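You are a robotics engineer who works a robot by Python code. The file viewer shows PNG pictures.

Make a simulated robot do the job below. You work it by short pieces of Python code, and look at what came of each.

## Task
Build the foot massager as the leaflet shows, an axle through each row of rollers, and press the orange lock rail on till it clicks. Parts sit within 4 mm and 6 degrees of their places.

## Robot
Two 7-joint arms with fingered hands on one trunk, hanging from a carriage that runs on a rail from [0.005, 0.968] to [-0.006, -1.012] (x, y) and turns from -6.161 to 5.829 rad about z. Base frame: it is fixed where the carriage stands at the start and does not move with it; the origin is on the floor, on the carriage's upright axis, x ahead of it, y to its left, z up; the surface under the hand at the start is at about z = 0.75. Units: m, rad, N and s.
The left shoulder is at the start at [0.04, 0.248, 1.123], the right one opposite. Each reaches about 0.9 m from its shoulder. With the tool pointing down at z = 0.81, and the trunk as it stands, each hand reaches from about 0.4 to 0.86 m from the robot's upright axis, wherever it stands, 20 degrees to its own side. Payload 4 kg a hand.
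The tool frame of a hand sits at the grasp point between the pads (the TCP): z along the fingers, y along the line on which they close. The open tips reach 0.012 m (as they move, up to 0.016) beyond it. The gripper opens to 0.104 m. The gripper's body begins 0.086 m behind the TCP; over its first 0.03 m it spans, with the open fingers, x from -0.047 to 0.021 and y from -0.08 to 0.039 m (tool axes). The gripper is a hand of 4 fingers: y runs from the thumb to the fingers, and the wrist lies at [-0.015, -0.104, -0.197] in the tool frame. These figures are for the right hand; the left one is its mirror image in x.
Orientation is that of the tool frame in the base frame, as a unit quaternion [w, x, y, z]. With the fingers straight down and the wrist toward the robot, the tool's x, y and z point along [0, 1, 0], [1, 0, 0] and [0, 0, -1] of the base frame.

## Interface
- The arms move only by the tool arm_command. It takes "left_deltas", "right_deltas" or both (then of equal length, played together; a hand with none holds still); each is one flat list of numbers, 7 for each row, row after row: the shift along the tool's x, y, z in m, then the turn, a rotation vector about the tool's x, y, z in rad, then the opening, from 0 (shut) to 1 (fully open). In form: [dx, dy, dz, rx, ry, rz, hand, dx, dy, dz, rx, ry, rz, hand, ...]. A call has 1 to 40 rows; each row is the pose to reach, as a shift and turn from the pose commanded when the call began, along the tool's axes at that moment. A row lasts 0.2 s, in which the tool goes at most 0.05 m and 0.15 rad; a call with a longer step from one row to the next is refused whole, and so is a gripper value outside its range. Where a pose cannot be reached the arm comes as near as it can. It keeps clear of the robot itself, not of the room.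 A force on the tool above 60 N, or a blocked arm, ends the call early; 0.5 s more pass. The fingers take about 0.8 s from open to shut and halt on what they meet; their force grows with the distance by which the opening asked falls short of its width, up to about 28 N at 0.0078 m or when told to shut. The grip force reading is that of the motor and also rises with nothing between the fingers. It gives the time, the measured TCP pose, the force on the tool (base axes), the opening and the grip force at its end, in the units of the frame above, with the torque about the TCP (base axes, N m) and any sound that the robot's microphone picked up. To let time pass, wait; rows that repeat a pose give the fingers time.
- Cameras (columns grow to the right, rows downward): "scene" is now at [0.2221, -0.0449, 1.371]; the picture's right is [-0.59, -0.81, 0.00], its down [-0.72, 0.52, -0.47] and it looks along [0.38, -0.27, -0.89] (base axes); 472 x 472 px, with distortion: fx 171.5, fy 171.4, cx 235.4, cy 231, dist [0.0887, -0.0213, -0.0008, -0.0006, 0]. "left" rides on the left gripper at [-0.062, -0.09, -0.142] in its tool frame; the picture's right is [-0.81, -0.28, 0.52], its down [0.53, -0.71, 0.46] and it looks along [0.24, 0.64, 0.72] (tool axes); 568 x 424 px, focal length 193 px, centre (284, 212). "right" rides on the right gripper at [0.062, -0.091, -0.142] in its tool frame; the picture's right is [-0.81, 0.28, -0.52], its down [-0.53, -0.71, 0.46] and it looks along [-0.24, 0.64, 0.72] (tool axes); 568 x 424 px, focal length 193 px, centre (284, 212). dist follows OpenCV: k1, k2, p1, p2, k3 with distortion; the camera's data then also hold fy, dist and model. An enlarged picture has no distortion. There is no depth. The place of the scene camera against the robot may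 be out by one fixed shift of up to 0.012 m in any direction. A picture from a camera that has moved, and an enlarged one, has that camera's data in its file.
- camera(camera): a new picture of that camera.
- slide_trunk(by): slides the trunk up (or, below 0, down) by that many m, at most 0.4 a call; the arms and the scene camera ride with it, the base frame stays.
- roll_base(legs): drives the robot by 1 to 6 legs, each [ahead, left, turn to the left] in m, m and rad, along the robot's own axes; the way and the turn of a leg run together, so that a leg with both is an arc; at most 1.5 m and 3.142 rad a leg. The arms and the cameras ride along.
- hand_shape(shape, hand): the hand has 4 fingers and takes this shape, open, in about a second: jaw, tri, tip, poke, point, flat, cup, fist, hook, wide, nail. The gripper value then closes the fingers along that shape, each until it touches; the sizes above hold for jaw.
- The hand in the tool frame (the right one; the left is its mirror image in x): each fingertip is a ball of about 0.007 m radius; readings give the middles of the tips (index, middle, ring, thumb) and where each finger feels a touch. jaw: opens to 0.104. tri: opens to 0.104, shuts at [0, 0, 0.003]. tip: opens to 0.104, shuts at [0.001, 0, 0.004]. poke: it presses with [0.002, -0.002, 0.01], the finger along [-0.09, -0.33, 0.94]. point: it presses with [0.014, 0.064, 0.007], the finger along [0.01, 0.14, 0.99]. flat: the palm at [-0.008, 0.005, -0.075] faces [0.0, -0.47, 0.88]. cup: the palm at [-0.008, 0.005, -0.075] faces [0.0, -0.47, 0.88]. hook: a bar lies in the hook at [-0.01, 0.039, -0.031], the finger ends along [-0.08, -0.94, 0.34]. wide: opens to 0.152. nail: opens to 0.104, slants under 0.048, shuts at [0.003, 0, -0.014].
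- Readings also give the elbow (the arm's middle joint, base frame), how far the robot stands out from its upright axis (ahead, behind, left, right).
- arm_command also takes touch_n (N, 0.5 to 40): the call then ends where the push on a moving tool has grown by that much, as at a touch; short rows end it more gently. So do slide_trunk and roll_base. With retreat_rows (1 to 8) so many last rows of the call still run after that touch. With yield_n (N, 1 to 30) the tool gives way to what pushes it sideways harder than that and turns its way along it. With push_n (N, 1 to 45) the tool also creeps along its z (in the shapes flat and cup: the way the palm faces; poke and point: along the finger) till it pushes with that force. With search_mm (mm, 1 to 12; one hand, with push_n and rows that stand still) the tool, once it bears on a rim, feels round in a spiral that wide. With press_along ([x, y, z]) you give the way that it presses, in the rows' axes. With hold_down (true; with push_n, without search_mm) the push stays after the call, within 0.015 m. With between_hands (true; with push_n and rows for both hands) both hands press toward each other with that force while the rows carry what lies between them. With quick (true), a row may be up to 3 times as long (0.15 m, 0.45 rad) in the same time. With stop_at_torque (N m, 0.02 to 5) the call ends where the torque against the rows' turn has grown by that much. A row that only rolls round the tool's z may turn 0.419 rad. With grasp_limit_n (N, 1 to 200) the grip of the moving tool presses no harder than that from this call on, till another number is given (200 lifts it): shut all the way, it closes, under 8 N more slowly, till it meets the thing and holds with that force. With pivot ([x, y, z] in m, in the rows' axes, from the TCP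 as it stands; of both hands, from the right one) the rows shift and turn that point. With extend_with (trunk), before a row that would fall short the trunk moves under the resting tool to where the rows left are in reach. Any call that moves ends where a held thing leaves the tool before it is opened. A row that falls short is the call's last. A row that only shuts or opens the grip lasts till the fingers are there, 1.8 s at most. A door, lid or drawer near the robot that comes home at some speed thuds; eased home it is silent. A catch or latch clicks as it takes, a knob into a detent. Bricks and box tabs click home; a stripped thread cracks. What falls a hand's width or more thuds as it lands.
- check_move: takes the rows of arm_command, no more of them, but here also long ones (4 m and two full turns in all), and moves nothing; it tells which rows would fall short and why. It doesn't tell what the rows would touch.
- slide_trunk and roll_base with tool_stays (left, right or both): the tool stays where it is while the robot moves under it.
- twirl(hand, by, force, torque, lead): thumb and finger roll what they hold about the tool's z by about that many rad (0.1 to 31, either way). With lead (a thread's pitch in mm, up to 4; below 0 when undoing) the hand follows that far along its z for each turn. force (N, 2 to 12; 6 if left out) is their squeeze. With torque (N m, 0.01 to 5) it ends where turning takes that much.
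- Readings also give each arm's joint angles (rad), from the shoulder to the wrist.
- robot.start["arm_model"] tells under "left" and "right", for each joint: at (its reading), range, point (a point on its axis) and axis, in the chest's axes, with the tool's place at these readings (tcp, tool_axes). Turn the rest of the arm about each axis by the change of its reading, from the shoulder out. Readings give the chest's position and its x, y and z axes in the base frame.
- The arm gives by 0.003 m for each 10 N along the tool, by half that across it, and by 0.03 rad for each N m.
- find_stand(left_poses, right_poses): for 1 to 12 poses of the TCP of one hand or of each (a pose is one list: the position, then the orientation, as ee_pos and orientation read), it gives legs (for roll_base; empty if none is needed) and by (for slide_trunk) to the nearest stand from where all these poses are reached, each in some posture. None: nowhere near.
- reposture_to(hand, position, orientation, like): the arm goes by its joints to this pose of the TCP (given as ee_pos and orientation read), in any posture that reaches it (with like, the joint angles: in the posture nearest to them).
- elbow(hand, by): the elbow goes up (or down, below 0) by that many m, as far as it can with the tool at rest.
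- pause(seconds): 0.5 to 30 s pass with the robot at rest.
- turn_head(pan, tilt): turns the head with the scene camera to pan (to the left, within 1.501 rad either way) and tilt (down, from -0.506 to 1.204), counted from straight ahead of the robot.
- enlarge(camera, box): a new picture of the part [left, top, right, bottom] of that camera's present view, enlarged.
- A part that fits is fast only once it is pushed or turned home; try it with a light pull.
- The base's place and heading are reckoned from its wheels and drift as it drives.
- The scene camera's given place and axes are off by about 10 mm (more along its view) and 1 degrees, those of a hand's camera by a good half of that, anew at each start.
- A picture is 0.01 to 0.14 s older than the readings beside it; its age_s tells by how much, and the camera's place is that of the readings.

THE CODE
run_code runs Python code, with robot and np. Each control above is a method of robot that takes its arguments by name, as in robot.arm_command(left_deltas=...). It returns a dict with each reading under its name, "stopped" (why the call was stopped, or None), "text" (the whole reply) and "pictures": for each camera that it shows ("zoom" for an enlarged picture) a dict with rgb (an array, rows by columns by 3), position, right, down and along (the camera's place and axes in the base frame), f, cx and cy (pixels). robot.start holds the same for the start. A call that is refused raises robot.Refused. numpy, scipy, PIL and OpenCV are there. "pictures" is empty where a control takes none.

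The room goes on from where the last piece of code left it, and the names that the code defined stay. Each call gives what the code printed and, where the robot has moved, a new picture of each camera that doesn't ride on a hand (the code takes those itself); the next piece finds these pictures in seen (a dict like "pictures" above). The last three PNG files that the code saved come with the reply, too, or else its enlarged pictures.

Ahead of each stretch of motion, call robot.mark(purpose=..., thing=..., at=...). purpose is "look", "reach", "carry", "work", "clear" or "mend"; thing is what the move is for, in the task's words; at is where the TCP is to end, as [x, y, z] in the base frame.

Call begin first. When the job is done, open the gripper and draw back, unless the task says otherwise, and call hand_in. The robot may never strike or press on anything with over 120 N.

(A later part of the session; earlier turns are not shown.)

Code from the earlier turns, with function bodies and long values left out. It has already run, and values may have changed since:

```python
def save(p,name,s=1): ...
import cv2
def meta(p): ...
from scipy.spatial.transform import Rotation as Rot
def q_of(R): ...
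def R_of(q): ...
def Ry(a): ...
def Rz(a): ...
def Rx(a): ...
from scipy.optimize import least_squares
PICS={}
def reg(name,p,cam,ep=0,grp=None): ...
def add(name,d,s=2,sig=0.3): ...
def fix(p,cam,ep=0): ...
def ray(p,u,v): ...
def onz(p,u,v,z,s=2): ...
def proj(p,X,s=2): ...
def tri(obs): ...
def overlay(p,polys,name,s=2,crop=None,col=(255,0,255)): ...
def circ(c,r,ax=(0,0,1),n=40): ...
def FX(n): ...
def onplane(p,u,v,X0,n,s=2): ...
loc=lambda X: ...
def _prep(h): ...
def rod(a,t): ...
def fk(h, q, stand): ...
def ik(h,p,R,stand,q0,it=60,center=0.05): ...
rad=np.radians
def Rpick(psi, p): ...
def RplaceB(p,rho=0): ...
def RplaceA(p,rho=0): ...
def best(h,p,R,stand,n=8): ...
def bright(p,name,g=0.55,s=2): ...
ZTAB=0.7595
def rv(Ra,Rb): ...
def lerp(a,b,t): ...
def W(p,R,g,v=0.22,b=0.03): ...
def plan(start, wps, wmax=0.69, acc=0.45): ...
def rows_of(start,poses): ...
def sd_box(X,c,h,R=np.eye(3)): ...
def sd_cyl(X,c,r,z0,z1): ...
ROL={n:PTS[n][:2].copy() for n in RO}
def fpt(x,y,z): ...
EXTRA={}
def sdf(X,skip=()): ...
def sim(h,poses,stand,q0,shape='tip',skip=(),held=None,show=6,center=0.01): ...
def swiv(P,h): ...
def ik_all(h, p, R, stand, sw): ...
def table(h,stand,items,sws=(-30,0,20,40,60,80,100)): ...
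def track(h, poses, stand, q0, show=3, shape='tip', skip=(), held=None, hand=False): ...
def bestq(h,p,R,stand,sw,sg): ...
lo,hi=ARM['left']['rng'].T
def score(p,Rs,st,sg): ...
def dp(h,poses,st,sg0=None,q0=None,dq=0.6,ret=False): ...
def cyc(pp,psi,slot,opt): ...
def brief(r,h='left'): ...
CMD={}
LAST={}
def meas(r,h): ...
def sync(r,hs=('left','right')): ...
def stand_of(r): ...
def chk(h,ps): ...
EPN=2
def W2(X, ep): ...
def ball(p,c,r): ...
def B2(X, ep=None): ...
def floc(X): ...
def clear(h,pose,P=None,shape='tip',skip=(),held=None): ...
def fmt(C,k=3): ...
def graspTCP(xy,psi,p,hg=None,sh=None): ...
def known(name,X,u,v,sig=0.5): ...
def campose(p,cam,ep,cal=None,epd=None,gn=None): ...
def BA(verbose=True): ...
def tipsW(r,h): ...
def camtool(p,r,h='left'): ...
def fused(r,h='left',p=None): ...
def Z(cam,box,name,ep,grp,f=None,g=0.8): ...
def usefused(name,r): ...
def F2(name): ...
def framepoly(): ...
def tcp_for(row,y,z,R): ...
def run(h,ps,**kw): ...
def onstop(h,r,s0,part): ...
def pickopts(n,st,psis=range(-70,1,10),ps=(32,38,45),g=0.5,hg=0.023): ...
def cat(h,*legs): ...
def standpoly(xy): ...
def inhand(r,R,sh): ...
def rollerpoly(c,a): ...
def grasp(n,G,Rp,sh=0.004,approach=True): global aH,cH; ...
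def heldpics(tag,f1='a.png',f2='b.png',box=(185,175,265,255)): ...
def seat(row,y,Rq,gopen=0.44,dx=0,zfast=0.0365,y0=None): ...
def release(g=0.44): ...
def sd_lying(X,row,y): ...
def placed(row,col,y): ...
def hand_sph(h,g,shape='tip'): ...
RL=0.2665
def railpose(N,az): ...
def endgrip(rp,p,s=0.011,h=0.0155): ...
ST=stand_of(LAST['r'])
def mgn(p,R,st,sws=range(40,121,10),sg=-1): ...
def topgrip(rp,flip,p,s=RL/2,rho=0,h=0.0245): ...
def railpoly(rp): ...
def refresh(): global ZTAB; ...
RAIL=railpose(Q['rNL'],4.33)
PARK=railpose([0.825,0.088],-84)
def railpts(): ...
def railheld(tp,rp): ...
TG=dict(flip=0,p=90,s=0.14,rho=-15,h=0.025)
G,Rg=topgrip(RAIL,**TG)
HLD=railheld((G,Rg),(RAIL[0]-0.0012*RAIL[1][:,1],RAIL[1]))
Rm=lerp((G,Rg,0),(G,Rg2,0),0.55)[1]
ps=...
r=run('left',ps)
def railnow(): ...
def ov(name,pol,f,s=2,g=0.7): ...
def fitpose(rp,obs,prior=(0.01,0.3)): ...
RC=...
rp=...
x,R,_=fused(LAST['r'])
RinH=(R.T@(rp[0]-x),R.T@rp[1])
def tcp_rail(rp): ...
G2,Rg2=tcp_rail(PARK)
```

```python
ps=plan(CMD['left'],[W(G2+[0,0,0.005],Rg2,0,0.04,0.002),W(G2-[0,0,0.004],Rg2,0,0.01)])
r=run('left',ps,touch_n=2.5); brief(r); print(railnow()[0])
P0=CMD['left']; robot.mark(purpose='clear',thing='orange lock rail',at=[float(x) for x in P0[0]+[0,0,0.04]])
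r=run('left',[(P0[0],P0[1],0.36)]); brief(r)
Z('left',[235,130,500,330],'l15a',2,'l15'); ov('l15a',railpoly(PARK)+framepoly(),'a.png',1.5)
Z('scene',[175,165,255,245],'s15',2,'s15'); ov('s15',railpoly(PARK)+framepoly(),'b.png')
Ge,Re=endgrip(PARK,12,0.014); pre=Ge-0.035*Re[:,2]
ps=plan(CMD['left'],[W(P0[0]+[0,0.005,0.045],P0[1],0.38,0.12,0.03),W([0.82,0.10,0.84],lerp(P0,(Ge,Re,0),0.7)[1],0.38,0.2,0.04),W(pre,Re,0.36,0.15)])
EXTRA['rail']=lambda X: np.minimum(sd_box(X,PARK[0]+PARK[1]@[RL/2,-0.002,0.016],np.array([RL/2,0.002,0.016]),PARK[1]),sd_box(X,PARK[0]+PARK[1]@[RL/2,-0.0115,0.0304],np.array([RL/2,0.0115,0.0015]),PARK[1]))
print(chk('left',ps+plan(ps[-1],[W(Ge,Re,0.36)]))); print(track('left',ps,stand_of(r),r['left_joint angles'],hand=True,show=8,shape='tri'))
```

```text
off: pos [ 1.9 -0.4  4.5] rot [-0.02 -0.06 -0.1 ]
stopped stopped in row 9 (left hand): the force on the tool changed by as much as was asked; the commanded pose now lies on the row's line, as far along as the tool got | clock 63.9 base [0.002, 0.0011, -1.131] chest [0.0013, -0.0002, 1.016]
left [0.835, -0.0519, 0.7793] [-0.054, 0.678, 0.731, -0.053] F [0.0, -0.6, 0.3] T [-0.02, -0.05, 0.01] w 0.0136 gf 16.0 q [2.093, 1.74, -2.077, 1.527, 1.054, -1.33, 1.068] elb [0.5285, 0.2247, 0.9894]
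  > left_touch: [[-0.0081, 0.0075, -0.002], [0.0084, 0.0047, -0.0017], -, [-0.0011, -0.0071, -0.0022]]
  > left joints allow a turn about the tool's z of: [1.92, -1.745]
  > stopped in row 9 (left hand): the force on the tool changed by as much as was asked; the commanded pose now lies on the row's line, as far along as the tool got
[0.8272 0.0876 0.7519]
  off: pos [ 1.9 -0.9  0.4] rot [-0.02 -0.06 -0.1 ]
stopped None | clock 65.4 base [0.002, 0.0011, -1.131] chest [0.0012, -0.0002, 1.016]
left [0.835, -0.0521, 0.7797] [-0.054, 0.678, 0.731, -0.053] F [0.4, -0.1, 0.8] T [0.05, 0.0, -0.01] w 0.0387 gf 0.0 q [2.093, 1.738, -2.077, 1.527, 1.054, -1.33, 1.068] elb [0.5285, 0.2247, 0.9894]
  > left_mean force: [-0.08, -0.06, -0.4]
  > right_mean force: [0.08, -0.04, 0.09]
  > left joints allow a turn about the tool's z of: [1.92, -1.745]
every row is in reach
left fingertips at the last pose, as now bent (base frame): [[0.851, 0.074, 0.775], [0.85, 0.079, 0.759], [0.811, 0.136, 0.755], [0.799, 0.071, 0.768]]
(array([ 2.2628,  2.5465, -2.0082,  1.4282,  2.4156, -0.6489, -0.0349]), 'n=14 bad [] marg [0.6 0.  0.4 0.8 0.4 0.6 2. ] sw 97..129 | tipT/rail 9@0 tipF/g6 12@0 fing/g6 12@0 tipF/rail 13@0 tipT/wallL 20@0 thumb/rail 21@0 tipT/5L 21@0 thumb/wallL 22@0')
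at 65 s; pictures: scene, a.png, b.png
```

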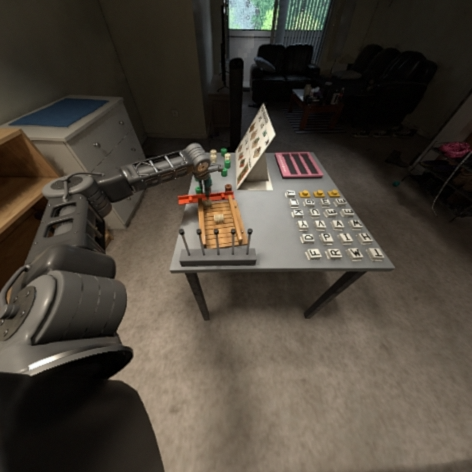

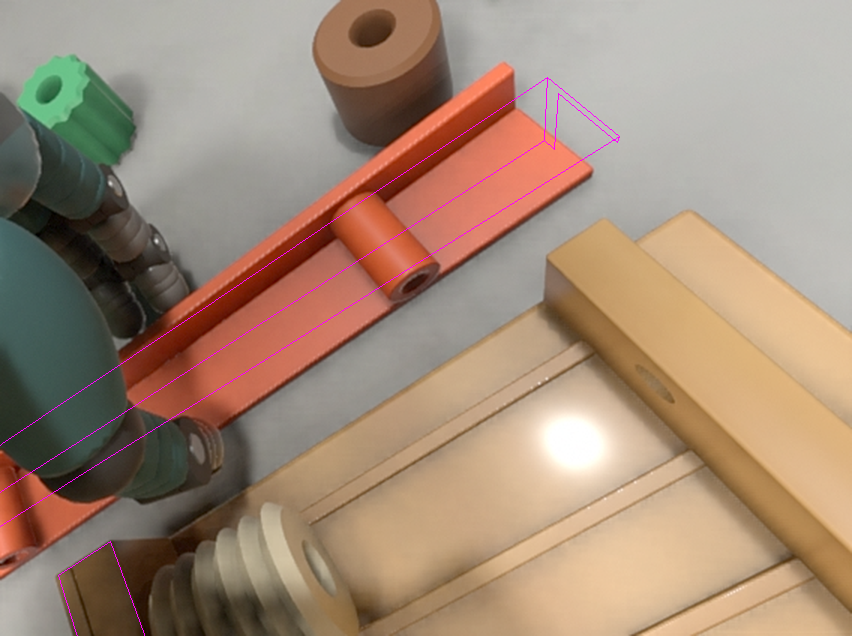

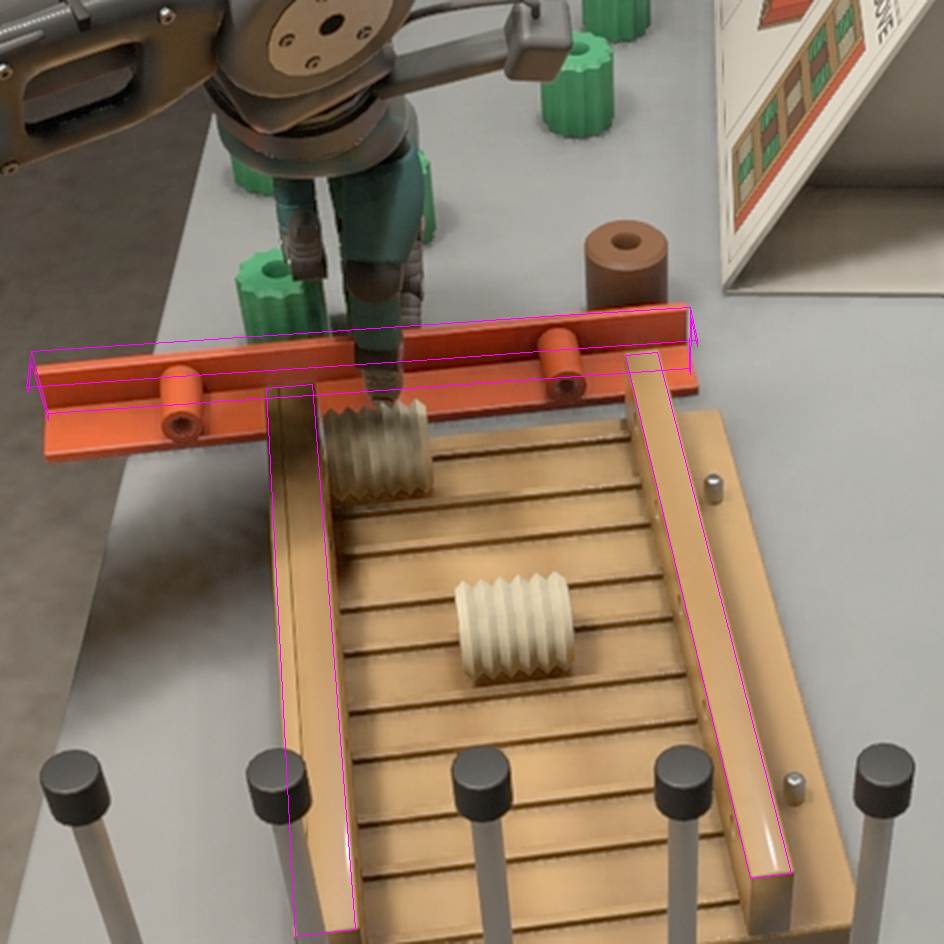

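```python
RC.update(PN=(0,-0.023,0.0318),PF=(RL,-0.023,0.0318),PFi=(RL,-0.023,0.029),CF=(RL,-0.004,0.029),H1=(0.0555,-0.012,0),H2=(0.211,-0.012,0))
g0=(np.array([0.805,0.087,ZTAB]),Rz(rad(-84))@Rx(rad(-90)))
rp=fitpose(g0,[('s15',RC['PN'],38,366,2),('s15',RC['Nb'],44,456,2),('s15',RC['PF'],687,304,2),('s15',RC['Fb'],698,388,2),('s15',RC['H1'],183,426,2),('s15',RC['H2'],568,384,2),('l15a',RC['PF'],505,62,1.5),('l15a',RC['PFi'],514,68,1.5),('l15a',RC['Fb'],593,171,1.5),('l15a',RC['CF'],515,108,1.5),('l15a',RC['H2'],415,282,1.5)],(0.03,0.3))
print(rp[0],np.degrees(Rot.from_matrix(rp[1]).as_euler('ZYX')))
az=np.degrees(np.arctan2(rp[1][1,0],rp[1][0,0])); RAIL=(np.r_[rp[0][:2],ZTAB],Rz(rad(az))@Rx(rad(-90)))
EXTRA['rail']=lambda X: np.minimum(sd_box(X,RAIL[0]+RAIL[1]@[RL/2,-0.002,0.016],np.array([RL/2,0.002,0.016]),RAIL[1]),sd_box(X,RAIL[0]+RAIL[1]@[RL/2,-0.0115,0.0304],np.array([RL/2,0.0115,0.0015]),RAIL[1]))
ST=stand_of(LAST['r'])
def allsol(n,p,R,st=None,sws=(30,50,70,90,110,130,150)):
    st=st or ST; s=''
    for sw in sws:
        for sg in (-1,1):
            qs=[q for q in ik_all('left',p,R,st,rad(sw)) if np.sign(q[5])==sg]
            if qs:
                q=max(qs,key=lambda q:np.delete(np.minimum(q-lo,hi-q),3).min()); s+='\n    sw%d mg%.1f %s'%(sw,np.delete(np.minimum(q-lo,hi-q),3).min(),np.round(q,1))
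    print(n,np.round(p,3),s)
Ge,Re=endgrip(RAIL,10,0.014); allsol('end F',Ge,Re,sws=(50,90,130,160))
RinH=(Re.T@(RAIL[0]-Ge),Re.T@RAIL[1])
def railF(xy,phi,slope,zc=0.0385,sc=0.252,roll=-90,lat=0.016):
    # flat wall down: point (sc, 0, lat) of the rail rests on the far top edge of a roller at xy
    R=Rz(rad(phi))@Ry(rad(slope))@Rx(rad(roll)); c=np.r_[np.array(xy)+0.0165*np.array([np.cos(rad(phi)),np.sin(rad(phi))]),ZTAB+zc]
    return (c-R@np.array([sc,0,lat]),R)
allsol('c2 F',*tcp_rail(railF(ROL['c2'],-10,16)),sws=(50,90,130)); allsol('c1 F',*tcp_rail(railF(ROL['c1'],-10,16)),sws=(50,90,130));allsol('near F',*tcp_rail(railF((1.0,-0.1),-10,16)),sws=(50,90,130))
```

```text
fit [  3.2  -1.  -11.9] [ 0.8 -3.4  0.4] res [-0.6  0.5  0.9 -0.5 -0.6 -0.2  0.4 -0.5  0.3 -0.6 -0.3  0.5  0.5  0.7
  0.   0.5 -0.  -0.4 -0.3 -0.3 -0.   0.1]
[0.7935 0.0826 0.7525] [-80.5857   0.3772 -89.2187]
end F [0.811 0.074 0.754] 
    sw50 mg0.6 [ 1.2  1.9 -2.   1.1 -0.   1.2 -2. ]
    sw90 mg0.5 [ 2.   2.1 -2.1  1.1  2.4 -1.3  1.5]
    sw90 mg0.5 [ 2.   2.1 -2.1  1.1 -0.7  1.3 -1.7]
    sw130 mg0.4 [-0.6  0.9  1.2  1.1  1.8 -1.6  1.7]
    sw130 mg0.4 [-0.6  0.9  1.2  1.1 -1.4  1.6 -1.5]
    sw160 mg0.2 [-0.2  0.8  1.3  1.1  1.3 -1.9  1.6]
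    sw160 mg0.2 [-0.2  0.8  1.3  1.1 -1.8  1.9 -1.5]
c2 F [ 0.993 -0.024  0.858] 
    sw50 mg0.1 [-0.1  1.9 -0.5  1.2  2.1 -0.6 -2.9]
    sw50 mg0.6 [-0.1  1.9 -0.5  1.2 -1.1  0.6  0.3]
    sw90 mg0.2 [ 1.6  1.7 -1.6  1.2  1.4 -0.9 -2.8]
    sw90 mg0.9 [ 1.6  1.7 -1.6  1.2 -1.7  0.9  0.4]
    sw130 mg0.1 [ 0.1  1.2  0.5  1.2  0.9 -1.3 -2.9]
    sw130 mg0.6 [ 0.1  1.2  0.5  1.2 -2.3  1.3  0.2]
c1 F [ 1.053 -0.022  0.858] 
    sw50 mg0.3 [-0.8  1.9  0.2  0.7 -0.8  0.7 -0.1]
    sw90 mg1.0 [ 1.5  1.4 -1.5  0.7 -1.6  0.9  0.1]
    sw130 mg0.7 [ 0.8  1.2 -0.2  0.7 -2.2  1.1 -0. ]
near F [ 0.789 -0.063  0.858] 
    sw50 mg0.3 [ 0.4  2.2 -0.9  2.1  1.3 -0.6 -1.9]
    sw50 mg0.3 [ 0.4  2.2 -0.9  2.1 -1.9  0.6  1.3]
    sw90 mg0.6 [ 1.6  2.  -1.6  2.1  1.1 -1.1 -2.2]
    sw90 mg0.6 [ 1.6  2.  -1.6  2.1 -2.1  1.1  1. ]
    sw130 mg0.4 [-0.4  0.9  0.9  2.1  0.7 -1.6 -2.5]
    sw130 mg0.4 [-0.4  0.9  0.9  2.1 -2.4  1.6  0.6]
at 65 s; pictures: none, as the robot has not moved
```

```python
def sidegrip(rp,p,s=0.016,h=0.012):
    az=np.degrees(np.arctan2(rp[1][1,0],rp[1][0,0])); R=Rpick(az,p); return rp[0]+rp[1]@np.array([s,-h,0.0303])-R[:,2]*0.004+R[:,1]*0.0015,R
Ge,Re=sidegrip(RAIL,15); pre=Ge-0.032*Re[:,2]+[0,0,0.003]; P0=CMD['left']
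ps=plan(P0,[W(P0[0]+[0,0.005,0.045],P0[1],0.38,0.12,0.03),W([0.82,0.10,0.835],lerp(P0,(Ge,Re,0),0.7)[1],0.34,0.2,0.04),W(pre,Re,0.28,0.15)])
print(chk('left',ps+plan(ps[-1],[W(Ge,Re,0.28)]))); print(track('left',ps,ST,LAST['r']['left_joint angles'],hand=True,show=8,shape='tri'))
print(fmt(clear('left',(Ge,Re,0.25),shape='tri'),6))
RinH=(Re.T@(RAIL[0]-Ge),Re.T@RAIL[1])
for n in ('c2','c4','c1','g1','b1'): allsol(n,*tcp_rail(railF(ROL[n],-14,16)),sws=(50,90,130))
allsol('near',*tcp_rail(railF((1.0,-0.08),-14,16)),sws=(50,90,130))
allsol('upright',*tcp_rail(PARK),sws=(50,90,130))
```

```text
every row is in reach
left fingertips at the last pose, as now bent (base frame): [[0.853, 0.074, 0.772], [0.853, 0.08, 0.756], [0.81, 0.135, 0.755], [0.802, 0.069, 0.764]]
(array([ 2.1882,  2.5485, -2.0195,  1.5147,  2.3775, -0.5159,  0.0292]), 'n=14 bad [] marg [0.6 0.  0.5 0.8 0.5 0.6 1.9] sw 93..129 | tipF/rail 10@0 fing/g6 12@0 tipF/g6 12@0 tipT/rail 19@13 tipT/wallL 20@0 tipT/5L 21@0 thumb/wallL 22@0 thumb/5L 23@0')
tipT/rail 2 thumb/rail 3 tipT/table 13 tipF/rail 13 tipF/table 16 fing/rail 17
c2 [1.004 0.005 0.869] 
    sw50 mg0.5 [-0.4  1.9 -0.2  1.3 -2.3  1.1 -0. ]
    sw90 mg0.2 [-0.1  1.5  0.   1.3  0.4 -1.3  2.8]
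    sw90 mg0.1 [-0.1  1.5  0.   1.3 -2.8  1.3 -0.4]
    sw130 mg0.6 [ 0.2  1.1  0.3  1.3 -0.1 -1.3  2.4]
c4 [ 1.02  -0.083  0.869] 
    sw50 mg0.2 [-1.   2.   0.4  1.  -2.2  1.1 -0.1]
    sw90 mg0.2 [ 1.3  1.3 -1.3  1.   0.4 -1.3  2.8]
    sw90 mg0.1 [ 1.3  1.3 -1.3  1.  -2.8  1.3 -0.4]
    sw130 mg0.6 [ 0.7  1.  -0.2  1.  -0.2 -1.3  2.4]
c1 [1.064 0.007 0.869] 
    sw50 mg0.1 [-1.   1.9  0.3  0.9  0.9 -0.9  2.9]
    sw50 mg0.2 [-1.   1.9  0.3  0.9 -2.2  0.9 -0.2]
    sw90 mg0.3 [ 1.1  1.4 -1.2  0.9  0.4 -1.1  2.7]
    sw90 mg0.1 [ 1.1  1.4 -1.2  0.9 -2.7  1.1 -0.5]
    sw130 mg0.6 [ 0.6  1.1 -0.   0.9 -0.1 -1.1  2.4]
g1 [ 1.088 -0.057  0.869] 
    sw50 mg0.3 [ 1.6  1.  -2.3  0.3  1.1 -0.9  2.6]
    sw50 mg0.3 [ 1.6  1.  -2.3  0.3 -2.   0.9 -0.5]
    sw90 mg0.4 [ 1.4  1.  -1.4  0.3  0.5 -0.9  2.6]
    sw90 mg0.2 [ 1.4  1.  -1.4  0.3 -2.7  0.9 -0.6]
    sw130 mg0.6 [ 1.3  0.9 -0.6  0.3 -0.2 -0.9  2.5]
b1 [1.067 0.079 0.869] 
    sw50 mg0.1 [-0.6  1.8 -0.1  0.9  0.9 -0.8  2.9]
    sw50 mg0.6 [-0.6  1.8 -0.1  0.9 -2.3  0.8 -0.2]
    sw90 mg0.4 [ 0.4  1.5 -0.5  0.9  0.4 -1.   2.6]
    sw90 mg0.1 [ 0.4  1.5 -0.5  0.9 -2.7  1.  -0.5]
    sw130 mg0.7 [ 0.3  1.2  0.3  0.9 -0.1 -1.1  2.3]
near [ 0.8   -0.014  0.869] 
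    sw50 mg0.2 [ 0.2  2.1 -0.7  2.1  0.8 -1.5 -2.8]
    sw50 mg0.5 [ 0.2  2.1 -0.7  2.1 -2.4  1.5  0.3]
    sw90 mg0.0 [ 1.8  1.9 -1.9  2.1  0.3 -1.8  3. ]
    sw90 mg0.1 [ 1.8  1.9 -1.9  2.1 -2.8  1.8 -0.2]
    sw130 mg0.2 [-0.3  0.8  0.6  2.1 -0.2 -1.8  2.4]
upright [0.813 0.075 0.783] 
    sw50 mg0.3 [-0.8  1.2 -0.   0.8 -2.  -1.8 -2.4]
    sw50 mg0.3 [-0.8  1.2 -0.   0.8  1.2  1.8  0.7]
    sw90 mg0.3 [-0.6  0.9  0.5  0.8 -2.6 -1.6 -2.2]
    sw90 mg0.5 [-0.6  0.9  0.5  0.8  0.5  1.6  0.9]
    sw130 mg0.5 [-0.4  0.7  0.9  0.8 -0.1  1.5  1.2]
at 65 s; pictures: scene
```

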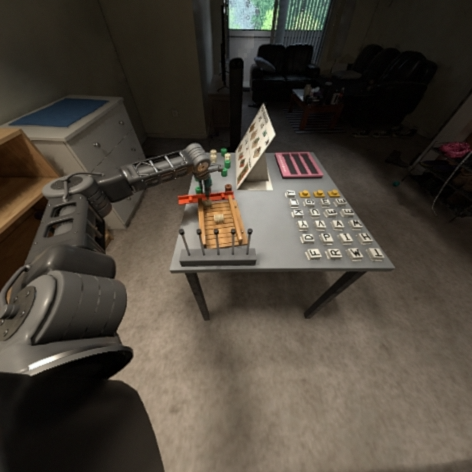

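```python
robot.mark(purpose='reach',thing='orange lock rail, as a rake for the far rollers',at=[float(x) for x in Ge])
r=run('left',ps); brief(r)
def tipballs(name): p=F2(name); return [ball(p,t,0.006) for t in tipsW(LAST['r'],'left')[[0,1,3]]]
Z('left',[255,120,435,310],'l16a',2,'l16'); ov('l16a',railpoly(RAIL)+framepoly()+tipballs('l16a'),'a.png',2)
Z('scene',[150,160,250,240],'s16',2,'s16'); ov('s16',railpoly(RAIL)+framepoly()+tipballs('s16'),'b.png')
```

```text
off: pos [-0.9 -0.2  0.9] rot [-0.02  0.14  0.09]
stopped None | clock 68.8 base [0.002, 0.0011, -1.131] chest [0.0003, -0.0, 1.0182]
left [0.8205, 0.106, 0.7763] [0.464, 0.512, 0.606, -0.394] F [-0.1, -0.1, -0.1] T [-0.02, -0.03, -0.01] w 0.0301 gf 0.0 q [2.206, 2.56, -2.014, 1.52, 2.335, -0.524, 0.058] elb [0.3407, 0.332, 0.8561]
  > left joints allow a turn about the tool's z of: [1.571, -2.269]
at 69 s; pictures: scene, a.png, b.png
```

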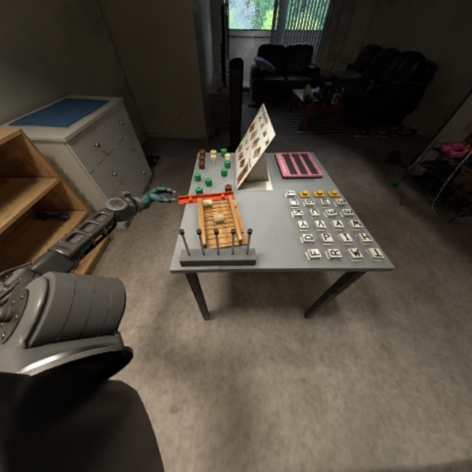

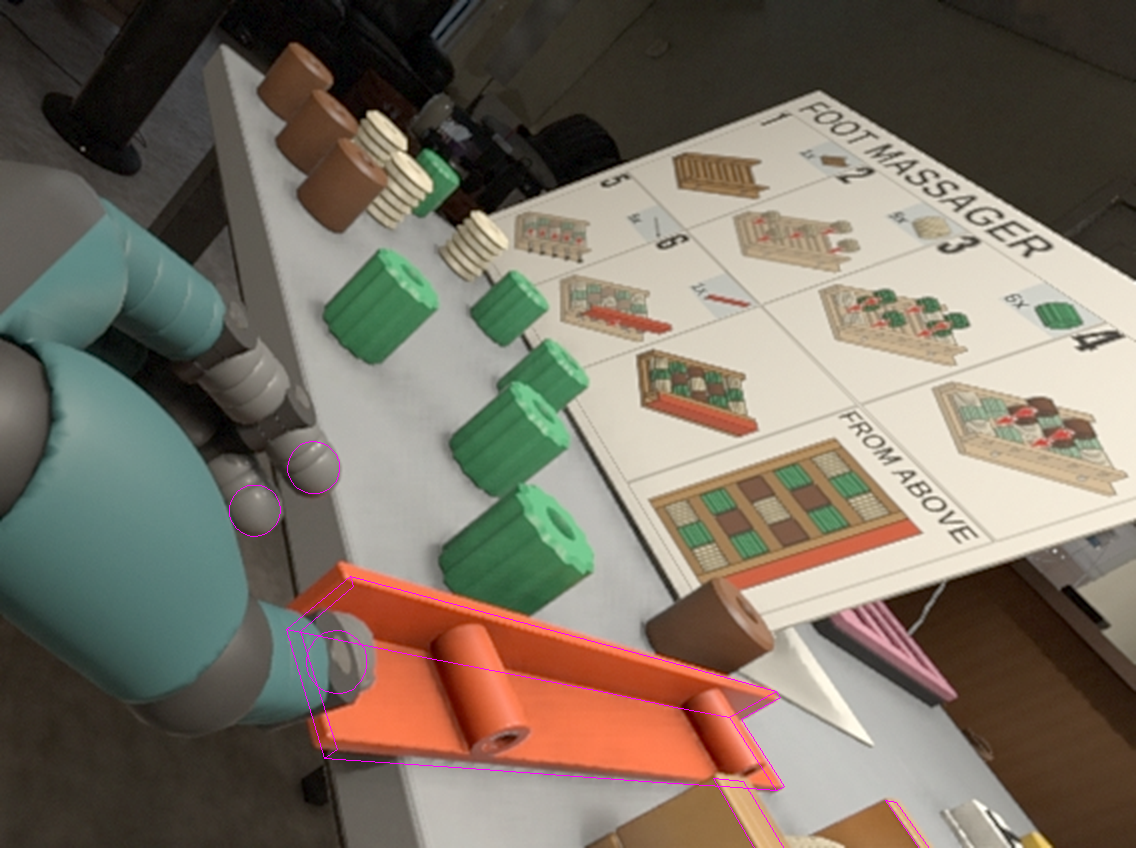

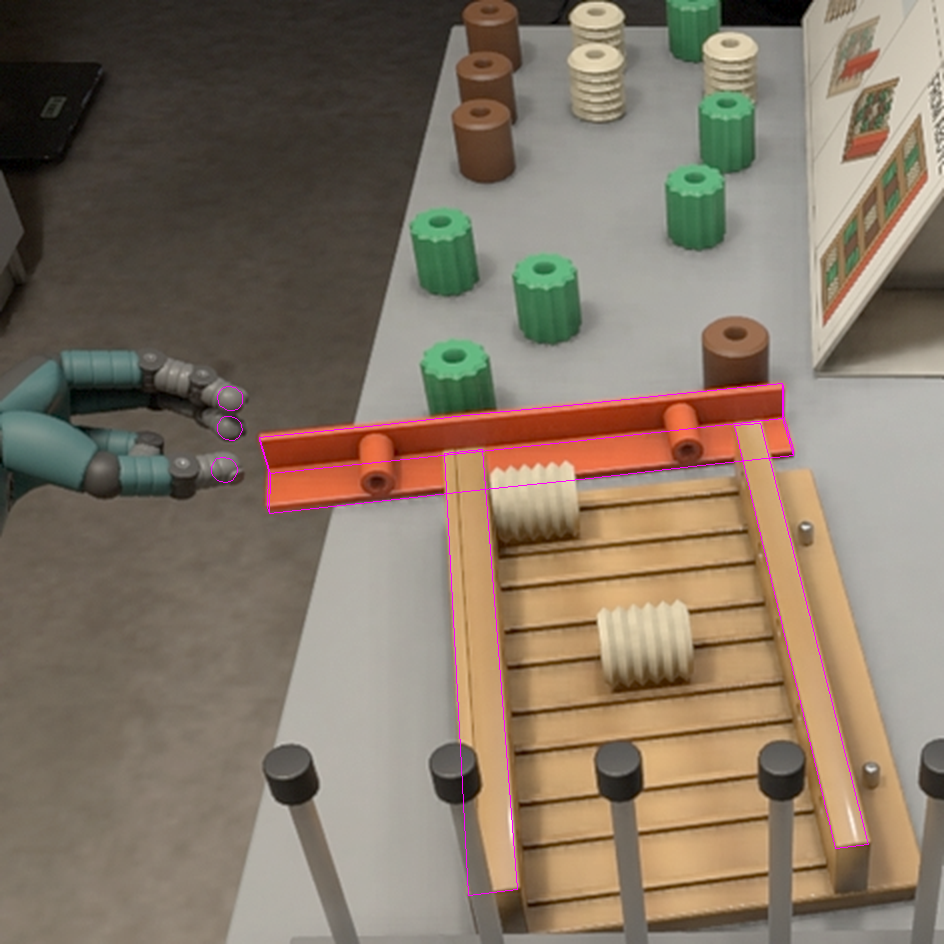

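```python
rp=fitpose(RAIL,[('s16',RC['PN'],260,435,2),('s16',RC['Nb'],268,507,2),('s16',RC['PF'],783,384,2),('s16',RC['Fb'],793,451,2),('s16',RC['H1'],378,483,2),('s16',RC['H2'],687,450,2),('l16a',RC['PN'],343,562,2),('l16a',RC['Nb'],328,752,2),('l16a',RC['PF'],776,690,2),('l16a',RC['Fb'],781,787,2),('l16a',RC['H1'],501,740,2)],(0.01,0.05))
print(rp[0],np.degrees(Rot.from_matrix(rp[1]).as_euler('ZYX')))
az=np.degrees(np.arctan2(rp[1][1,0],rp[1][0,0])); RAIL=(np.r_[rp[0][:2],(rp[0][2]+ZTAB)/2],Rz(rad(az))@Rx(rad(-90)))
Ge,Re=sidegrip(RAIL,15,0.016,0.012); print(Ge)
ps=plan(CMD['left'],[W(Ge-0.02*Re[:,2]-[0,0,0.003],Re,0.26,0.05,0.005),W(Ge,Re,0.24,0.04)]); print(chk('left',ps))
r=run('left',ps); brief(r)
r=run('left',[(Ge,Re,0)],grasp_limit_n=200); brief(r); print(r['left_fingertips'])
Z('left',[255,170,435,330],'l17a',2,'l17'); ov('l17a',railpoly(RAIL)+tipballs('l17a'),'a.png',2)
Z('scene',[165,180,215,220],'s17',2,'s17'); ov('s17',railpoly(RAIL)+tipballs('s17'),'b.png')
```

```text
fit [-0.5  1.5  2.7] [ 1.4  0.4 -0.1] res [ 0.   0.7 -0.1 -0.1 -0.4 -0.2 -0.1 -0.   0.  -0.2 -0.2  0.   0.4  2.1
  0.  -2.5 -0.2  0.7  0.2 -0.5  0.2  0.5]
[0.7961 0.0835 0.75  ] [-80.9911  -0.0992 -88.6031]
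[0.8294 0.0765 0.7638]
every row is in reach
left fingertips at the last pose, as now bent (base frame): [[0.852, 0.074, 0.772], [0.851, 0.079, 0.756], [0.813, 0.134, 0.754], [0.807, 0.07, 0.764]]
  off: pos [ 0.1 -0.1  1. ] rot [-0.07  0.18  0.57]
stopped None | clock 70.1 base [0.002, 0.0011, -1.131] chest [0.0002, -0.0, 1.0182]
left [0.829, 0.0765, 0.7647] [0.464, 0.511, 0.606, -0.394] F [-0.3, -0.6, 0.6] T [0.0, -0.01, -0.01] w 0.0248 gf 0.1 q [2.255, 2.525, -2.082, 1.513, 2.313, -0.466, 0.063] elb [0.3544, 0.3225, 0.8493]
  > left_touch: [-, -, -, [0.0058, -0.021, 0.009]]
  > left joints allow a turn about the tool's z of: [1.396, -2.269]
  off: pos [ 0.2 -0.3  1.3] rot [-0.07  0.18  0.57]
stopped None | clock 71.8 base [0.002, 0.0011, -1.131] chest [0.0003, 0.0001, 1.0182]
left [0.8291, 0.0765, 0.7646] [0.464, 0.511, 0.606, -0.394] F [-0.2, 0.0, 0.6] T [-0.06, 0.02, 0.05] w 0.0002 gf 28.2 q [2.255, 2.525, -2.082, 1.515, 2.313, -0.464, 0.065] elb [0.3544, 0.3225, 0.8493]
  > left_mean force: [-0.31, 0.03, -0.05]
  > left_touch: [[-0.009, 0.0011, 0.0046], [0.0078, 0.0014, 0.0029], -, [0.0002, -0.0039, 0.0032]]
  > right_mean force: [0.04, 0.18, -0.1]
  > left joints allow a turn about the tool's z of: [1.396, -2.269]
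[[-0.0083, 0.0045, 0.004], [0.0085, 0.0054, 0.0025], [0.0252, -0.0072, -0.0601], [-0.0006, -0.0091, 0.0021]]
at 72 s; pictures: scene, a.png, b.png
```

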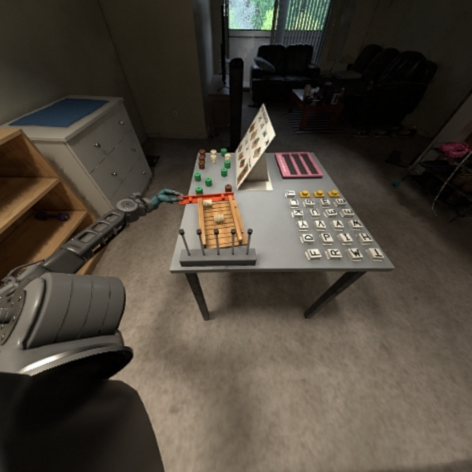

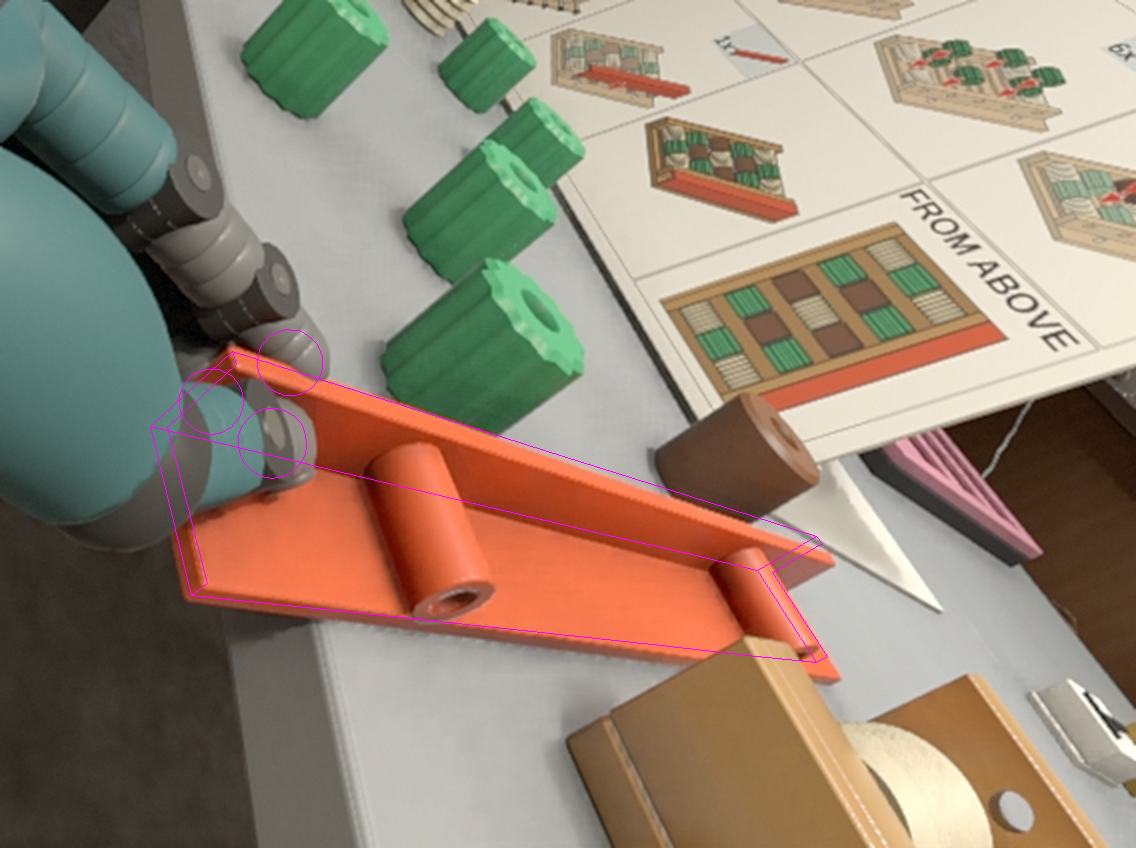

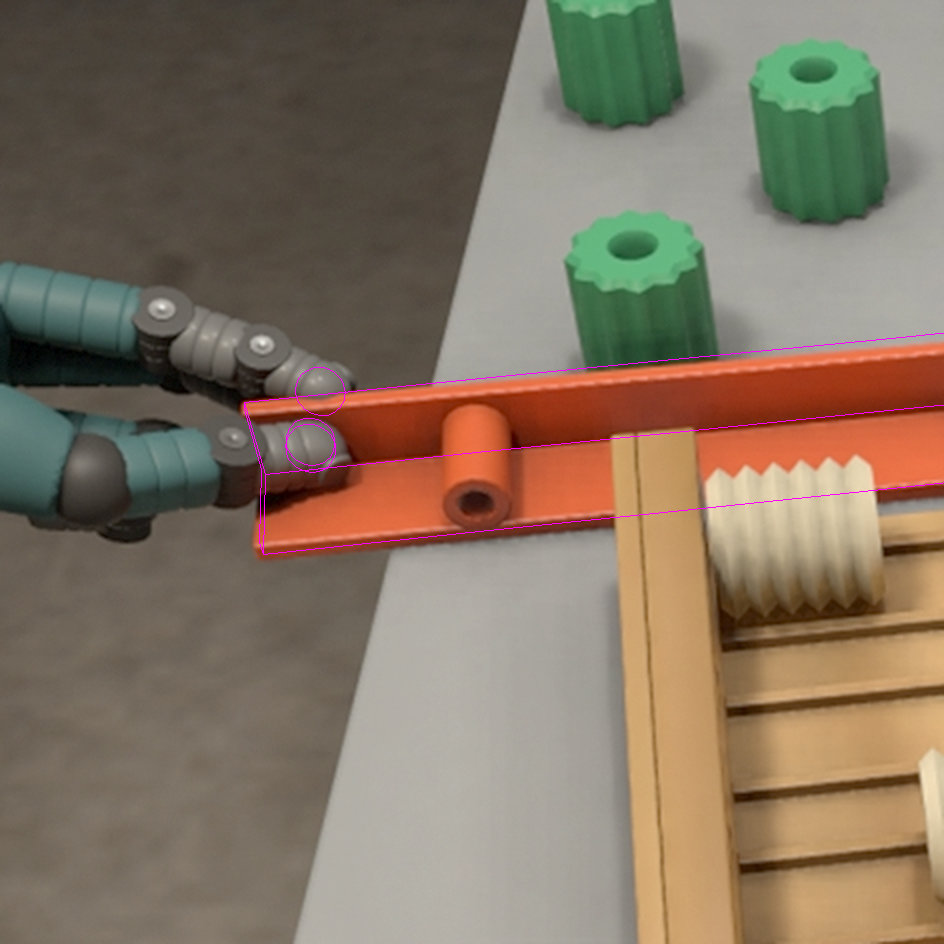

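```python
from scipy.optimize import minimize
x,R,_=fused(LAST['r']); RinH=(R.T@(RAIL[0]-x),R.T@RAIL[1]); PIN=np.array([0.016,-0.012,0.0303]); RinH0=RinH
def railmask(rgb):
    a=rgb.astype(float)+1; g=a[...,1]/a[...,0]; b=a[...,2]/a[...,0]
    return np.clip((0.56-g)/0.08+0.5,0,1)*np.clip((a[...,0]-70)/30,0,1)*np.clip((0.5-b)/0.08+0.5,0,1)
def railsil(p,rp,s0=0.03,sc=1):
    im=np.zeros((p['rgb'].shape[0]*2,p['rgb'].shape[1]*2),np.uint8)
    for ys,zs in (((0,-0.004),(0,0.0318)),((0,-0.023),(0.029,0.0318))):
        X=np.array([rp[0]+rp[1]@np.array([s,y,z]) for s in (s0,RL) for y in ys for z in zs]); uv=proj(p,X,2)-0.5
        cv2.fillConvexPoly(im,cv2.convexHull(np.round(uv*16).astype(np.int32)),255,cv2.LINE_AA,4)
    for s in (0.0555,0.211):
        X=np.vstack([circ([s,-0.012,z],0.0078,(0,0,1),12) for z in (0,0.029)])@rp[1].T+rp[0]; uv=proj(p,X,2)-0.5
        cv2.fillConvexPoly(im,cv2.convexHull(np.round(uv*16).astype(np.int32)),255,cv2.LINE_AA,4)
    return cv2.resize(im,None,fx=0.5,fy=0.5,interpolation=cv2.INTER_AREA)/255.
def measrail(tag,f='a.png',box=(285,170,445,330),s=1.5,extra=[]):
    global RinH
    Z('left',box,'l'+tag,EPN,'l'+tag); p=F2('l'+tag); M=railmask(p['rgb']); x,R,_=fused(LAST['r'],'left')
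    x=PICS['l'+tag]['p']['position']-R@np.array([-0.0625,-0.0905,-0.142])
    base=(x+R@RinH[0],R@RinH[1]); piv=base[0]+base[1]@PIN
    def pose(v):
        Rn=base[1]@Rot.from_rotvec(v[:3]).as_matrix(); return (piv+base[1]@v[3:]*0.05-Rn@PIN,Rn)
    cols=np.arange(M.shape[1])[None,:]>proj(p,base[0]+base[1]@np.array([0.045,0,0]),1)[0,0]+10
    def cost(v,bl):
        S=railsil(p,pose(v)); d=(S-M)*cols
        if bl: d=cv2.GaussianBlur(d,(0,0),bl)
        return np.sum(d*d)+ (v[0]/0.05)**2*20+np.sum((v[3:]*0.05/0.001)**2)*20
    v=np.zeros(6)
    for bl,st_ in ((8,0.05),(1,0.01)):
        v=minimize(cost,v,args=(bl,),method='Nelder-Mead',options=dict(initial_simplex=np.vstack([v,v+st_*np.eye(6)]),maxfev=260,xatol=3e-4,fatol=0.5)).x
    rp=pose(v); RinH=(R.T@(rp[0]-x),R.T@rp[1]); d=RinH[1][:,0]
    print('t',LAST['r']['clock'],'rail in hand: p %.1f yaw %.1f'%(np.degrees(np.arctan2(-d[0],d[2])),np.degrees(np.arcsin(d[1]))),'world',np.round(np.degrees(Rot.from_matrix(rp[1]).as_euler('ZYX')),1),'tip',rp[0]+rp[1]@[RL,0,0.016]-[0,0,ZTAB],'v',np.round(v,3))
    if f: ov('l'+tag,railpoly(rp)+extra,f,s)
    return rp
measrail('18',None)
robot.mark(purpose='carry',thing='orange lock rail, as a rake for the far rollers',at=[1.0,0.005,0.87])
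del EXTRA['rail']
P0=CMD['left']; Rl=Rpick(-79,9)
ps=plan(P0,[W(P0[0]+[0.003,0,0.07],Rl,0,0.08)]); print(chk('left',ps))
r=run('left',ps); brief(r); rp=measrail('19')
```

```text
t 71.8 rail in hand: p 15.0 yaw -1.8 world [-82.2  -0.1 -89.7] tip [ 0.8481 -0.1778 -0.0004] v [ 0.006  0.022 -0.001  0.007 -0.007 -0.004]
every row is in reach
left fingertips at the last pose, as now bent (base frame): [[0.838, 0.072, 0.843], [0.838, 0.076, 0.826], [0.813, 0.138, 0.819], [0.824, 0.073, 0.834]]
  off: pos [-0.3  1.7  1.7] rot [ 0.17 -0.12  0.21]
stopped None | clock 73.2 base [0.002, 0.0011, -1.131] chest [0.0002, 0.0001, 1.0182]
left [0.8309, 0.0784, 0.8358] [0.502, 0.484, 0.588, -0.411] F [0.6, 0.3, -0.7] T [0.08, 0.01, -0.02] w 0.0002 gf 28.2 q [2.187, 2.522, -1.979, 1.609, 2.337, -0.419, 0.19] elb [0.3494, 0.3356, 0.8636]
  > left_touch: [[-0.0093, -0.0008, 0.0038], [0.0089, 0.0008, 0.0032], -, [-0.0003, -0.0039, 0.0027]]
  > left joints allow a turn about the tool's z of: [1.745, -2.443]
t 73.2 rail in hand: p 10.8 yaw -3.2 world [-82.   -1.6 -87.9] tip [ 0.8523 -0.1764  0.0773] v [ 0.019  0.026  0.073 -0.002 -0.008 -0.001]
at 73 s; pictures: scene, a.png
```

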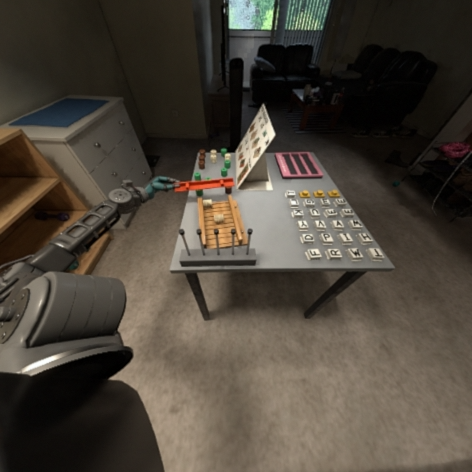

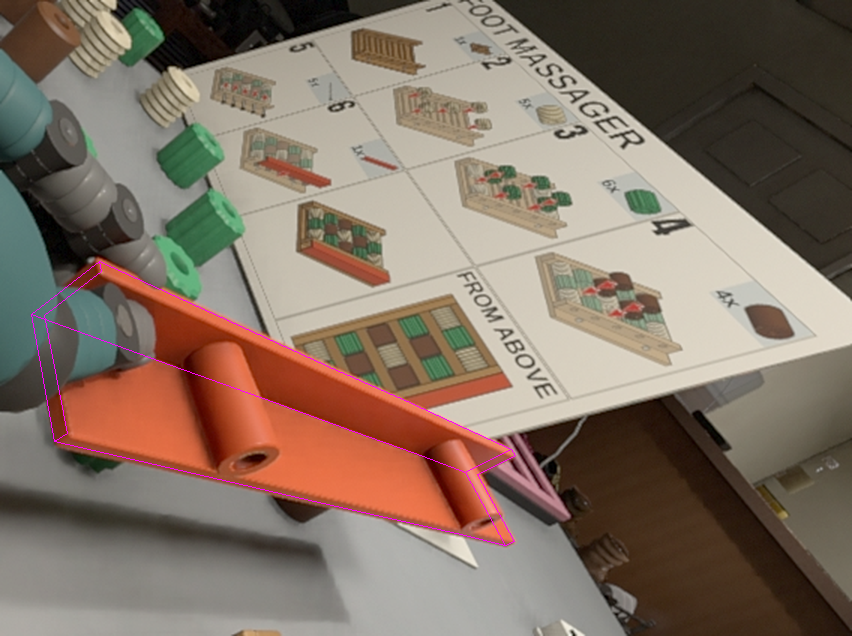

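```python
def heldrail(): return (RinH[0]+railpts()@RinH[1].T,0.002)
def upF(rp,dz): return (rp[0]+[0,0,dz],rp[1])
tgt=railF(ROL['c2'],-20,16); H=tcp_rail(upF(tgt,0.04)); P0=CMD['left']
mid=tcp_rail(railF((1.05,-0.1),-52,4,zc=0.1))
ps=plan(P0,[W(*mid,0,0.2,0.08),W(*H,0,0.2)],wmax=0.55,acc=0.3); print(H[0],mid[0])
print(chk('left',ps)); print(track('left',ps,ST,LAST['r']['left_joint angles'],hand=True,show=8,shape='tri',held=heldrail()))
```

```text
[1.0121 0.0257 0.9088] [0.926  0.0848 0.8814]
left hand would fall short: row 7, 8, 9, 10, 11, 12, 13 (row 7: joint 5 at its end (1 is at the shoulder); short by 0.005 m and 0.017 rad; another posture of the arm reaches the last pose; with extend_with the robot looks for a place from which the rows are in reach)
left fingertips at the last pose, as now bent (base frame): [[1.021, 0.028, 0.916], [1.012, 0.032, 0.9], [0.944, 0.042, 0.917], [1.012, 0.017, 0.909]]
(array([ 1.9233,  1.6595, -1.9668,  1.3066,  0.3685, -1.2038,  2.7641]), 'n=13 bad [5] marg [0.8 0.1 0.6 0.8 0.1 0.8 0. ] sw 76..107 | held/leaflet 35@1 held/g6 36@0 held/c1 37@12 held/c2 38@11 held/b4 39@0 held/wallL 47@0 held/g2 51@8 held/wallR 53@0')
at 73 s; pictures: scene
```

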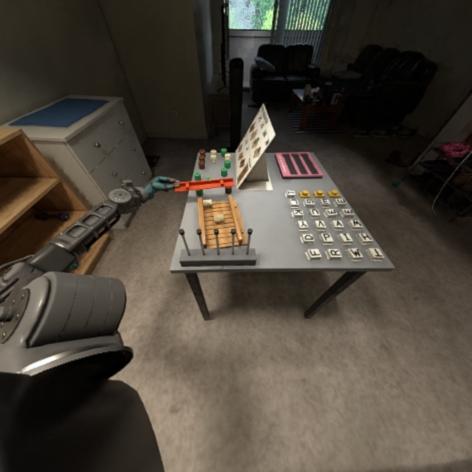

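```python
for zc,sl1,sl2 in [(0.085,14,20),(0.085,20,24),(0.09,26,26)]:
    m1=tcp_rail(railF((0.875,-0.135),-76,sl1,zc=zc)); m2=tcp_rail(railF((1.05,-0.1),-50,sl2,zc=0.1))
    ps=plan(P0,[W(*m1,0,0.2,0.05),W(*m2,0,0.2,0.08),W(*H,0,0.2)],wmax=0.55,acc=0.3); print(m1[0],m2[0])
    print(chk('left',ps).split('\n')[0]); print(track('left',ps,ST,LAST['r']['left_joint angles'],hand=True,show=4,shape='tri',held=heldrail()))
```

```text
[0.839  0.0757 0.9074] [0.9309 0.0669 0.946 ]
left hand would fall short: row 10, 11, 12, 13, 14 (row 10: joint 2, 5 at its end (1 is at the shoulder); short by 0.018 m and 0.105 rad; another posture of the arm reaches the last pose; with extend_with the robot looks for a place from which the rows are in reach)
(array([ 1.9233,  1.6595, -1.9668,  1.3066,  0.3685, -1.2038,  2.7641]), 'n=14 bad [] marg [0.9 0.1 0.6 0.7 0.5 0.8 0.2] sw 89..107 | held/c1 37@13 held/c2 38@12 held/b4 40@0 held/leaflet 40@3')
[0.8411 0.0673 0.931 ] [0.9354 0.0615 0.9612]
left hand would fall short: row 10, 11, 12, 13, 14, 15 (row 10: joint 2, 5 at its end (1 is at the shoulder); short by 0.007 m and 0.052 rad; another posture of the arm reaches the last pose; with extend_with the robot looks for a place from which the rows are in reach)
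(array([ 1.8037,  1.6558, -1.8612,  1.3066,  0.379 , -1.2001,  2.7743]), 'n=15 bad [] marg [0.9 0.1 0.6 0.7 0.5 0.8 0.2] sw 80..107 | held/c1 37@14 held/c2 38@13 held/leaflet 39@3 held/b4 40@2')
[0.8438 0.0565 0.9586] [0.938  0.0584 0.9686]
every row is in reach
(array([ 0.8193,  1.6702, -0.9888,  1.3066,  0.4619, -1.1668,  2.8548]), 'n=15 bad [] marg [0.9 0.1 0.6 0.7 0.6 0.8 0.1] sw 76..107 | held/c1 37@14 held/leaflet 37@3 held/c2 38@13 held/b4 40@0')
at 73 s; pictures: scene
```

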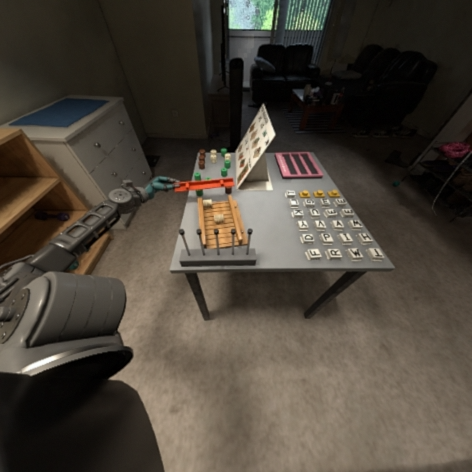

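```python
tgt=railF(ROL['c2'],-20,24); H=tcp_rail(upF(tgt,0.035))
ps=plan(P0,[W(*m1,0,0.2,0.05),W(*m2,0,0.2,0.08),W(*H,0,0.15)],wmax=0.5,acc=0.3)
c=chk('left',ps); print(c.split('\n')[0]); print(track('left',ps,ST,LAST['r']['left_joint angles'],hand=True,show=4,shape='tri',held=heldrail()))
assert c.startswith('every')
r=run('left',ps); brief(r); rp=measrail('20',extra=sum([standpoly(ROL[n]) for n in ('c2','c1')],[]))
Z('scene',[185,130,245,190],'s20',2,'s20'); ov('s20',railpoly(rp),'b.png')
```

```text
every row is in reach
(array([ 0.1808,  1.5468, -0.0886,  1.1611,  0.4744, -1.2617,  2.4932]), 'n=16 bad [15] marg [0.9 0.1 0.6 0.7 0.6 0.7 0.5] sw 71..107 | held/c1 30@15 held/c2 31@14 held/leaflet 37@3 held/b4 40@0')
  off: pos [1.5 1.9 0.2] rot [-0.05 -0.13 -0.1 ]
stopped None | clock 77.2 base [0.002, 0.0011, -1.131] chest [0.001, 0.0008, 1.0169]
left [1.0258, 0.0231, 0.9344] [0.459, 0.125, 0.877, -0.069] F [0.2, -0.7, -1.0] T [0.05, 0.09, 0.02] w 0.0002 gf 28.5 q [0.89, 1.571, -0.834, 1.162, 0.504, -1.246, 2.517] elb [0.5474, 0.1818, 1.0186]
  > left_touch: [[-0.0078, 0.0006, 0.0038], [0.0074, 0.0007, 0.0035], -, [0.0005, -0.004, 0.0029]]
  > left joints allow a turn about the tool's z of: [1.745, -1.222]
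t 77.2 rail in hand: p 7.5 yaw -4.1 world [-21.2  27.1 -88.1] tip [ 1.226  -0.0715  0.0558] v [ 0.041  0.018  0.056 -0.002 -0.01  -0.002]
at 77 s; pictures: scene, a.png, b.png
```

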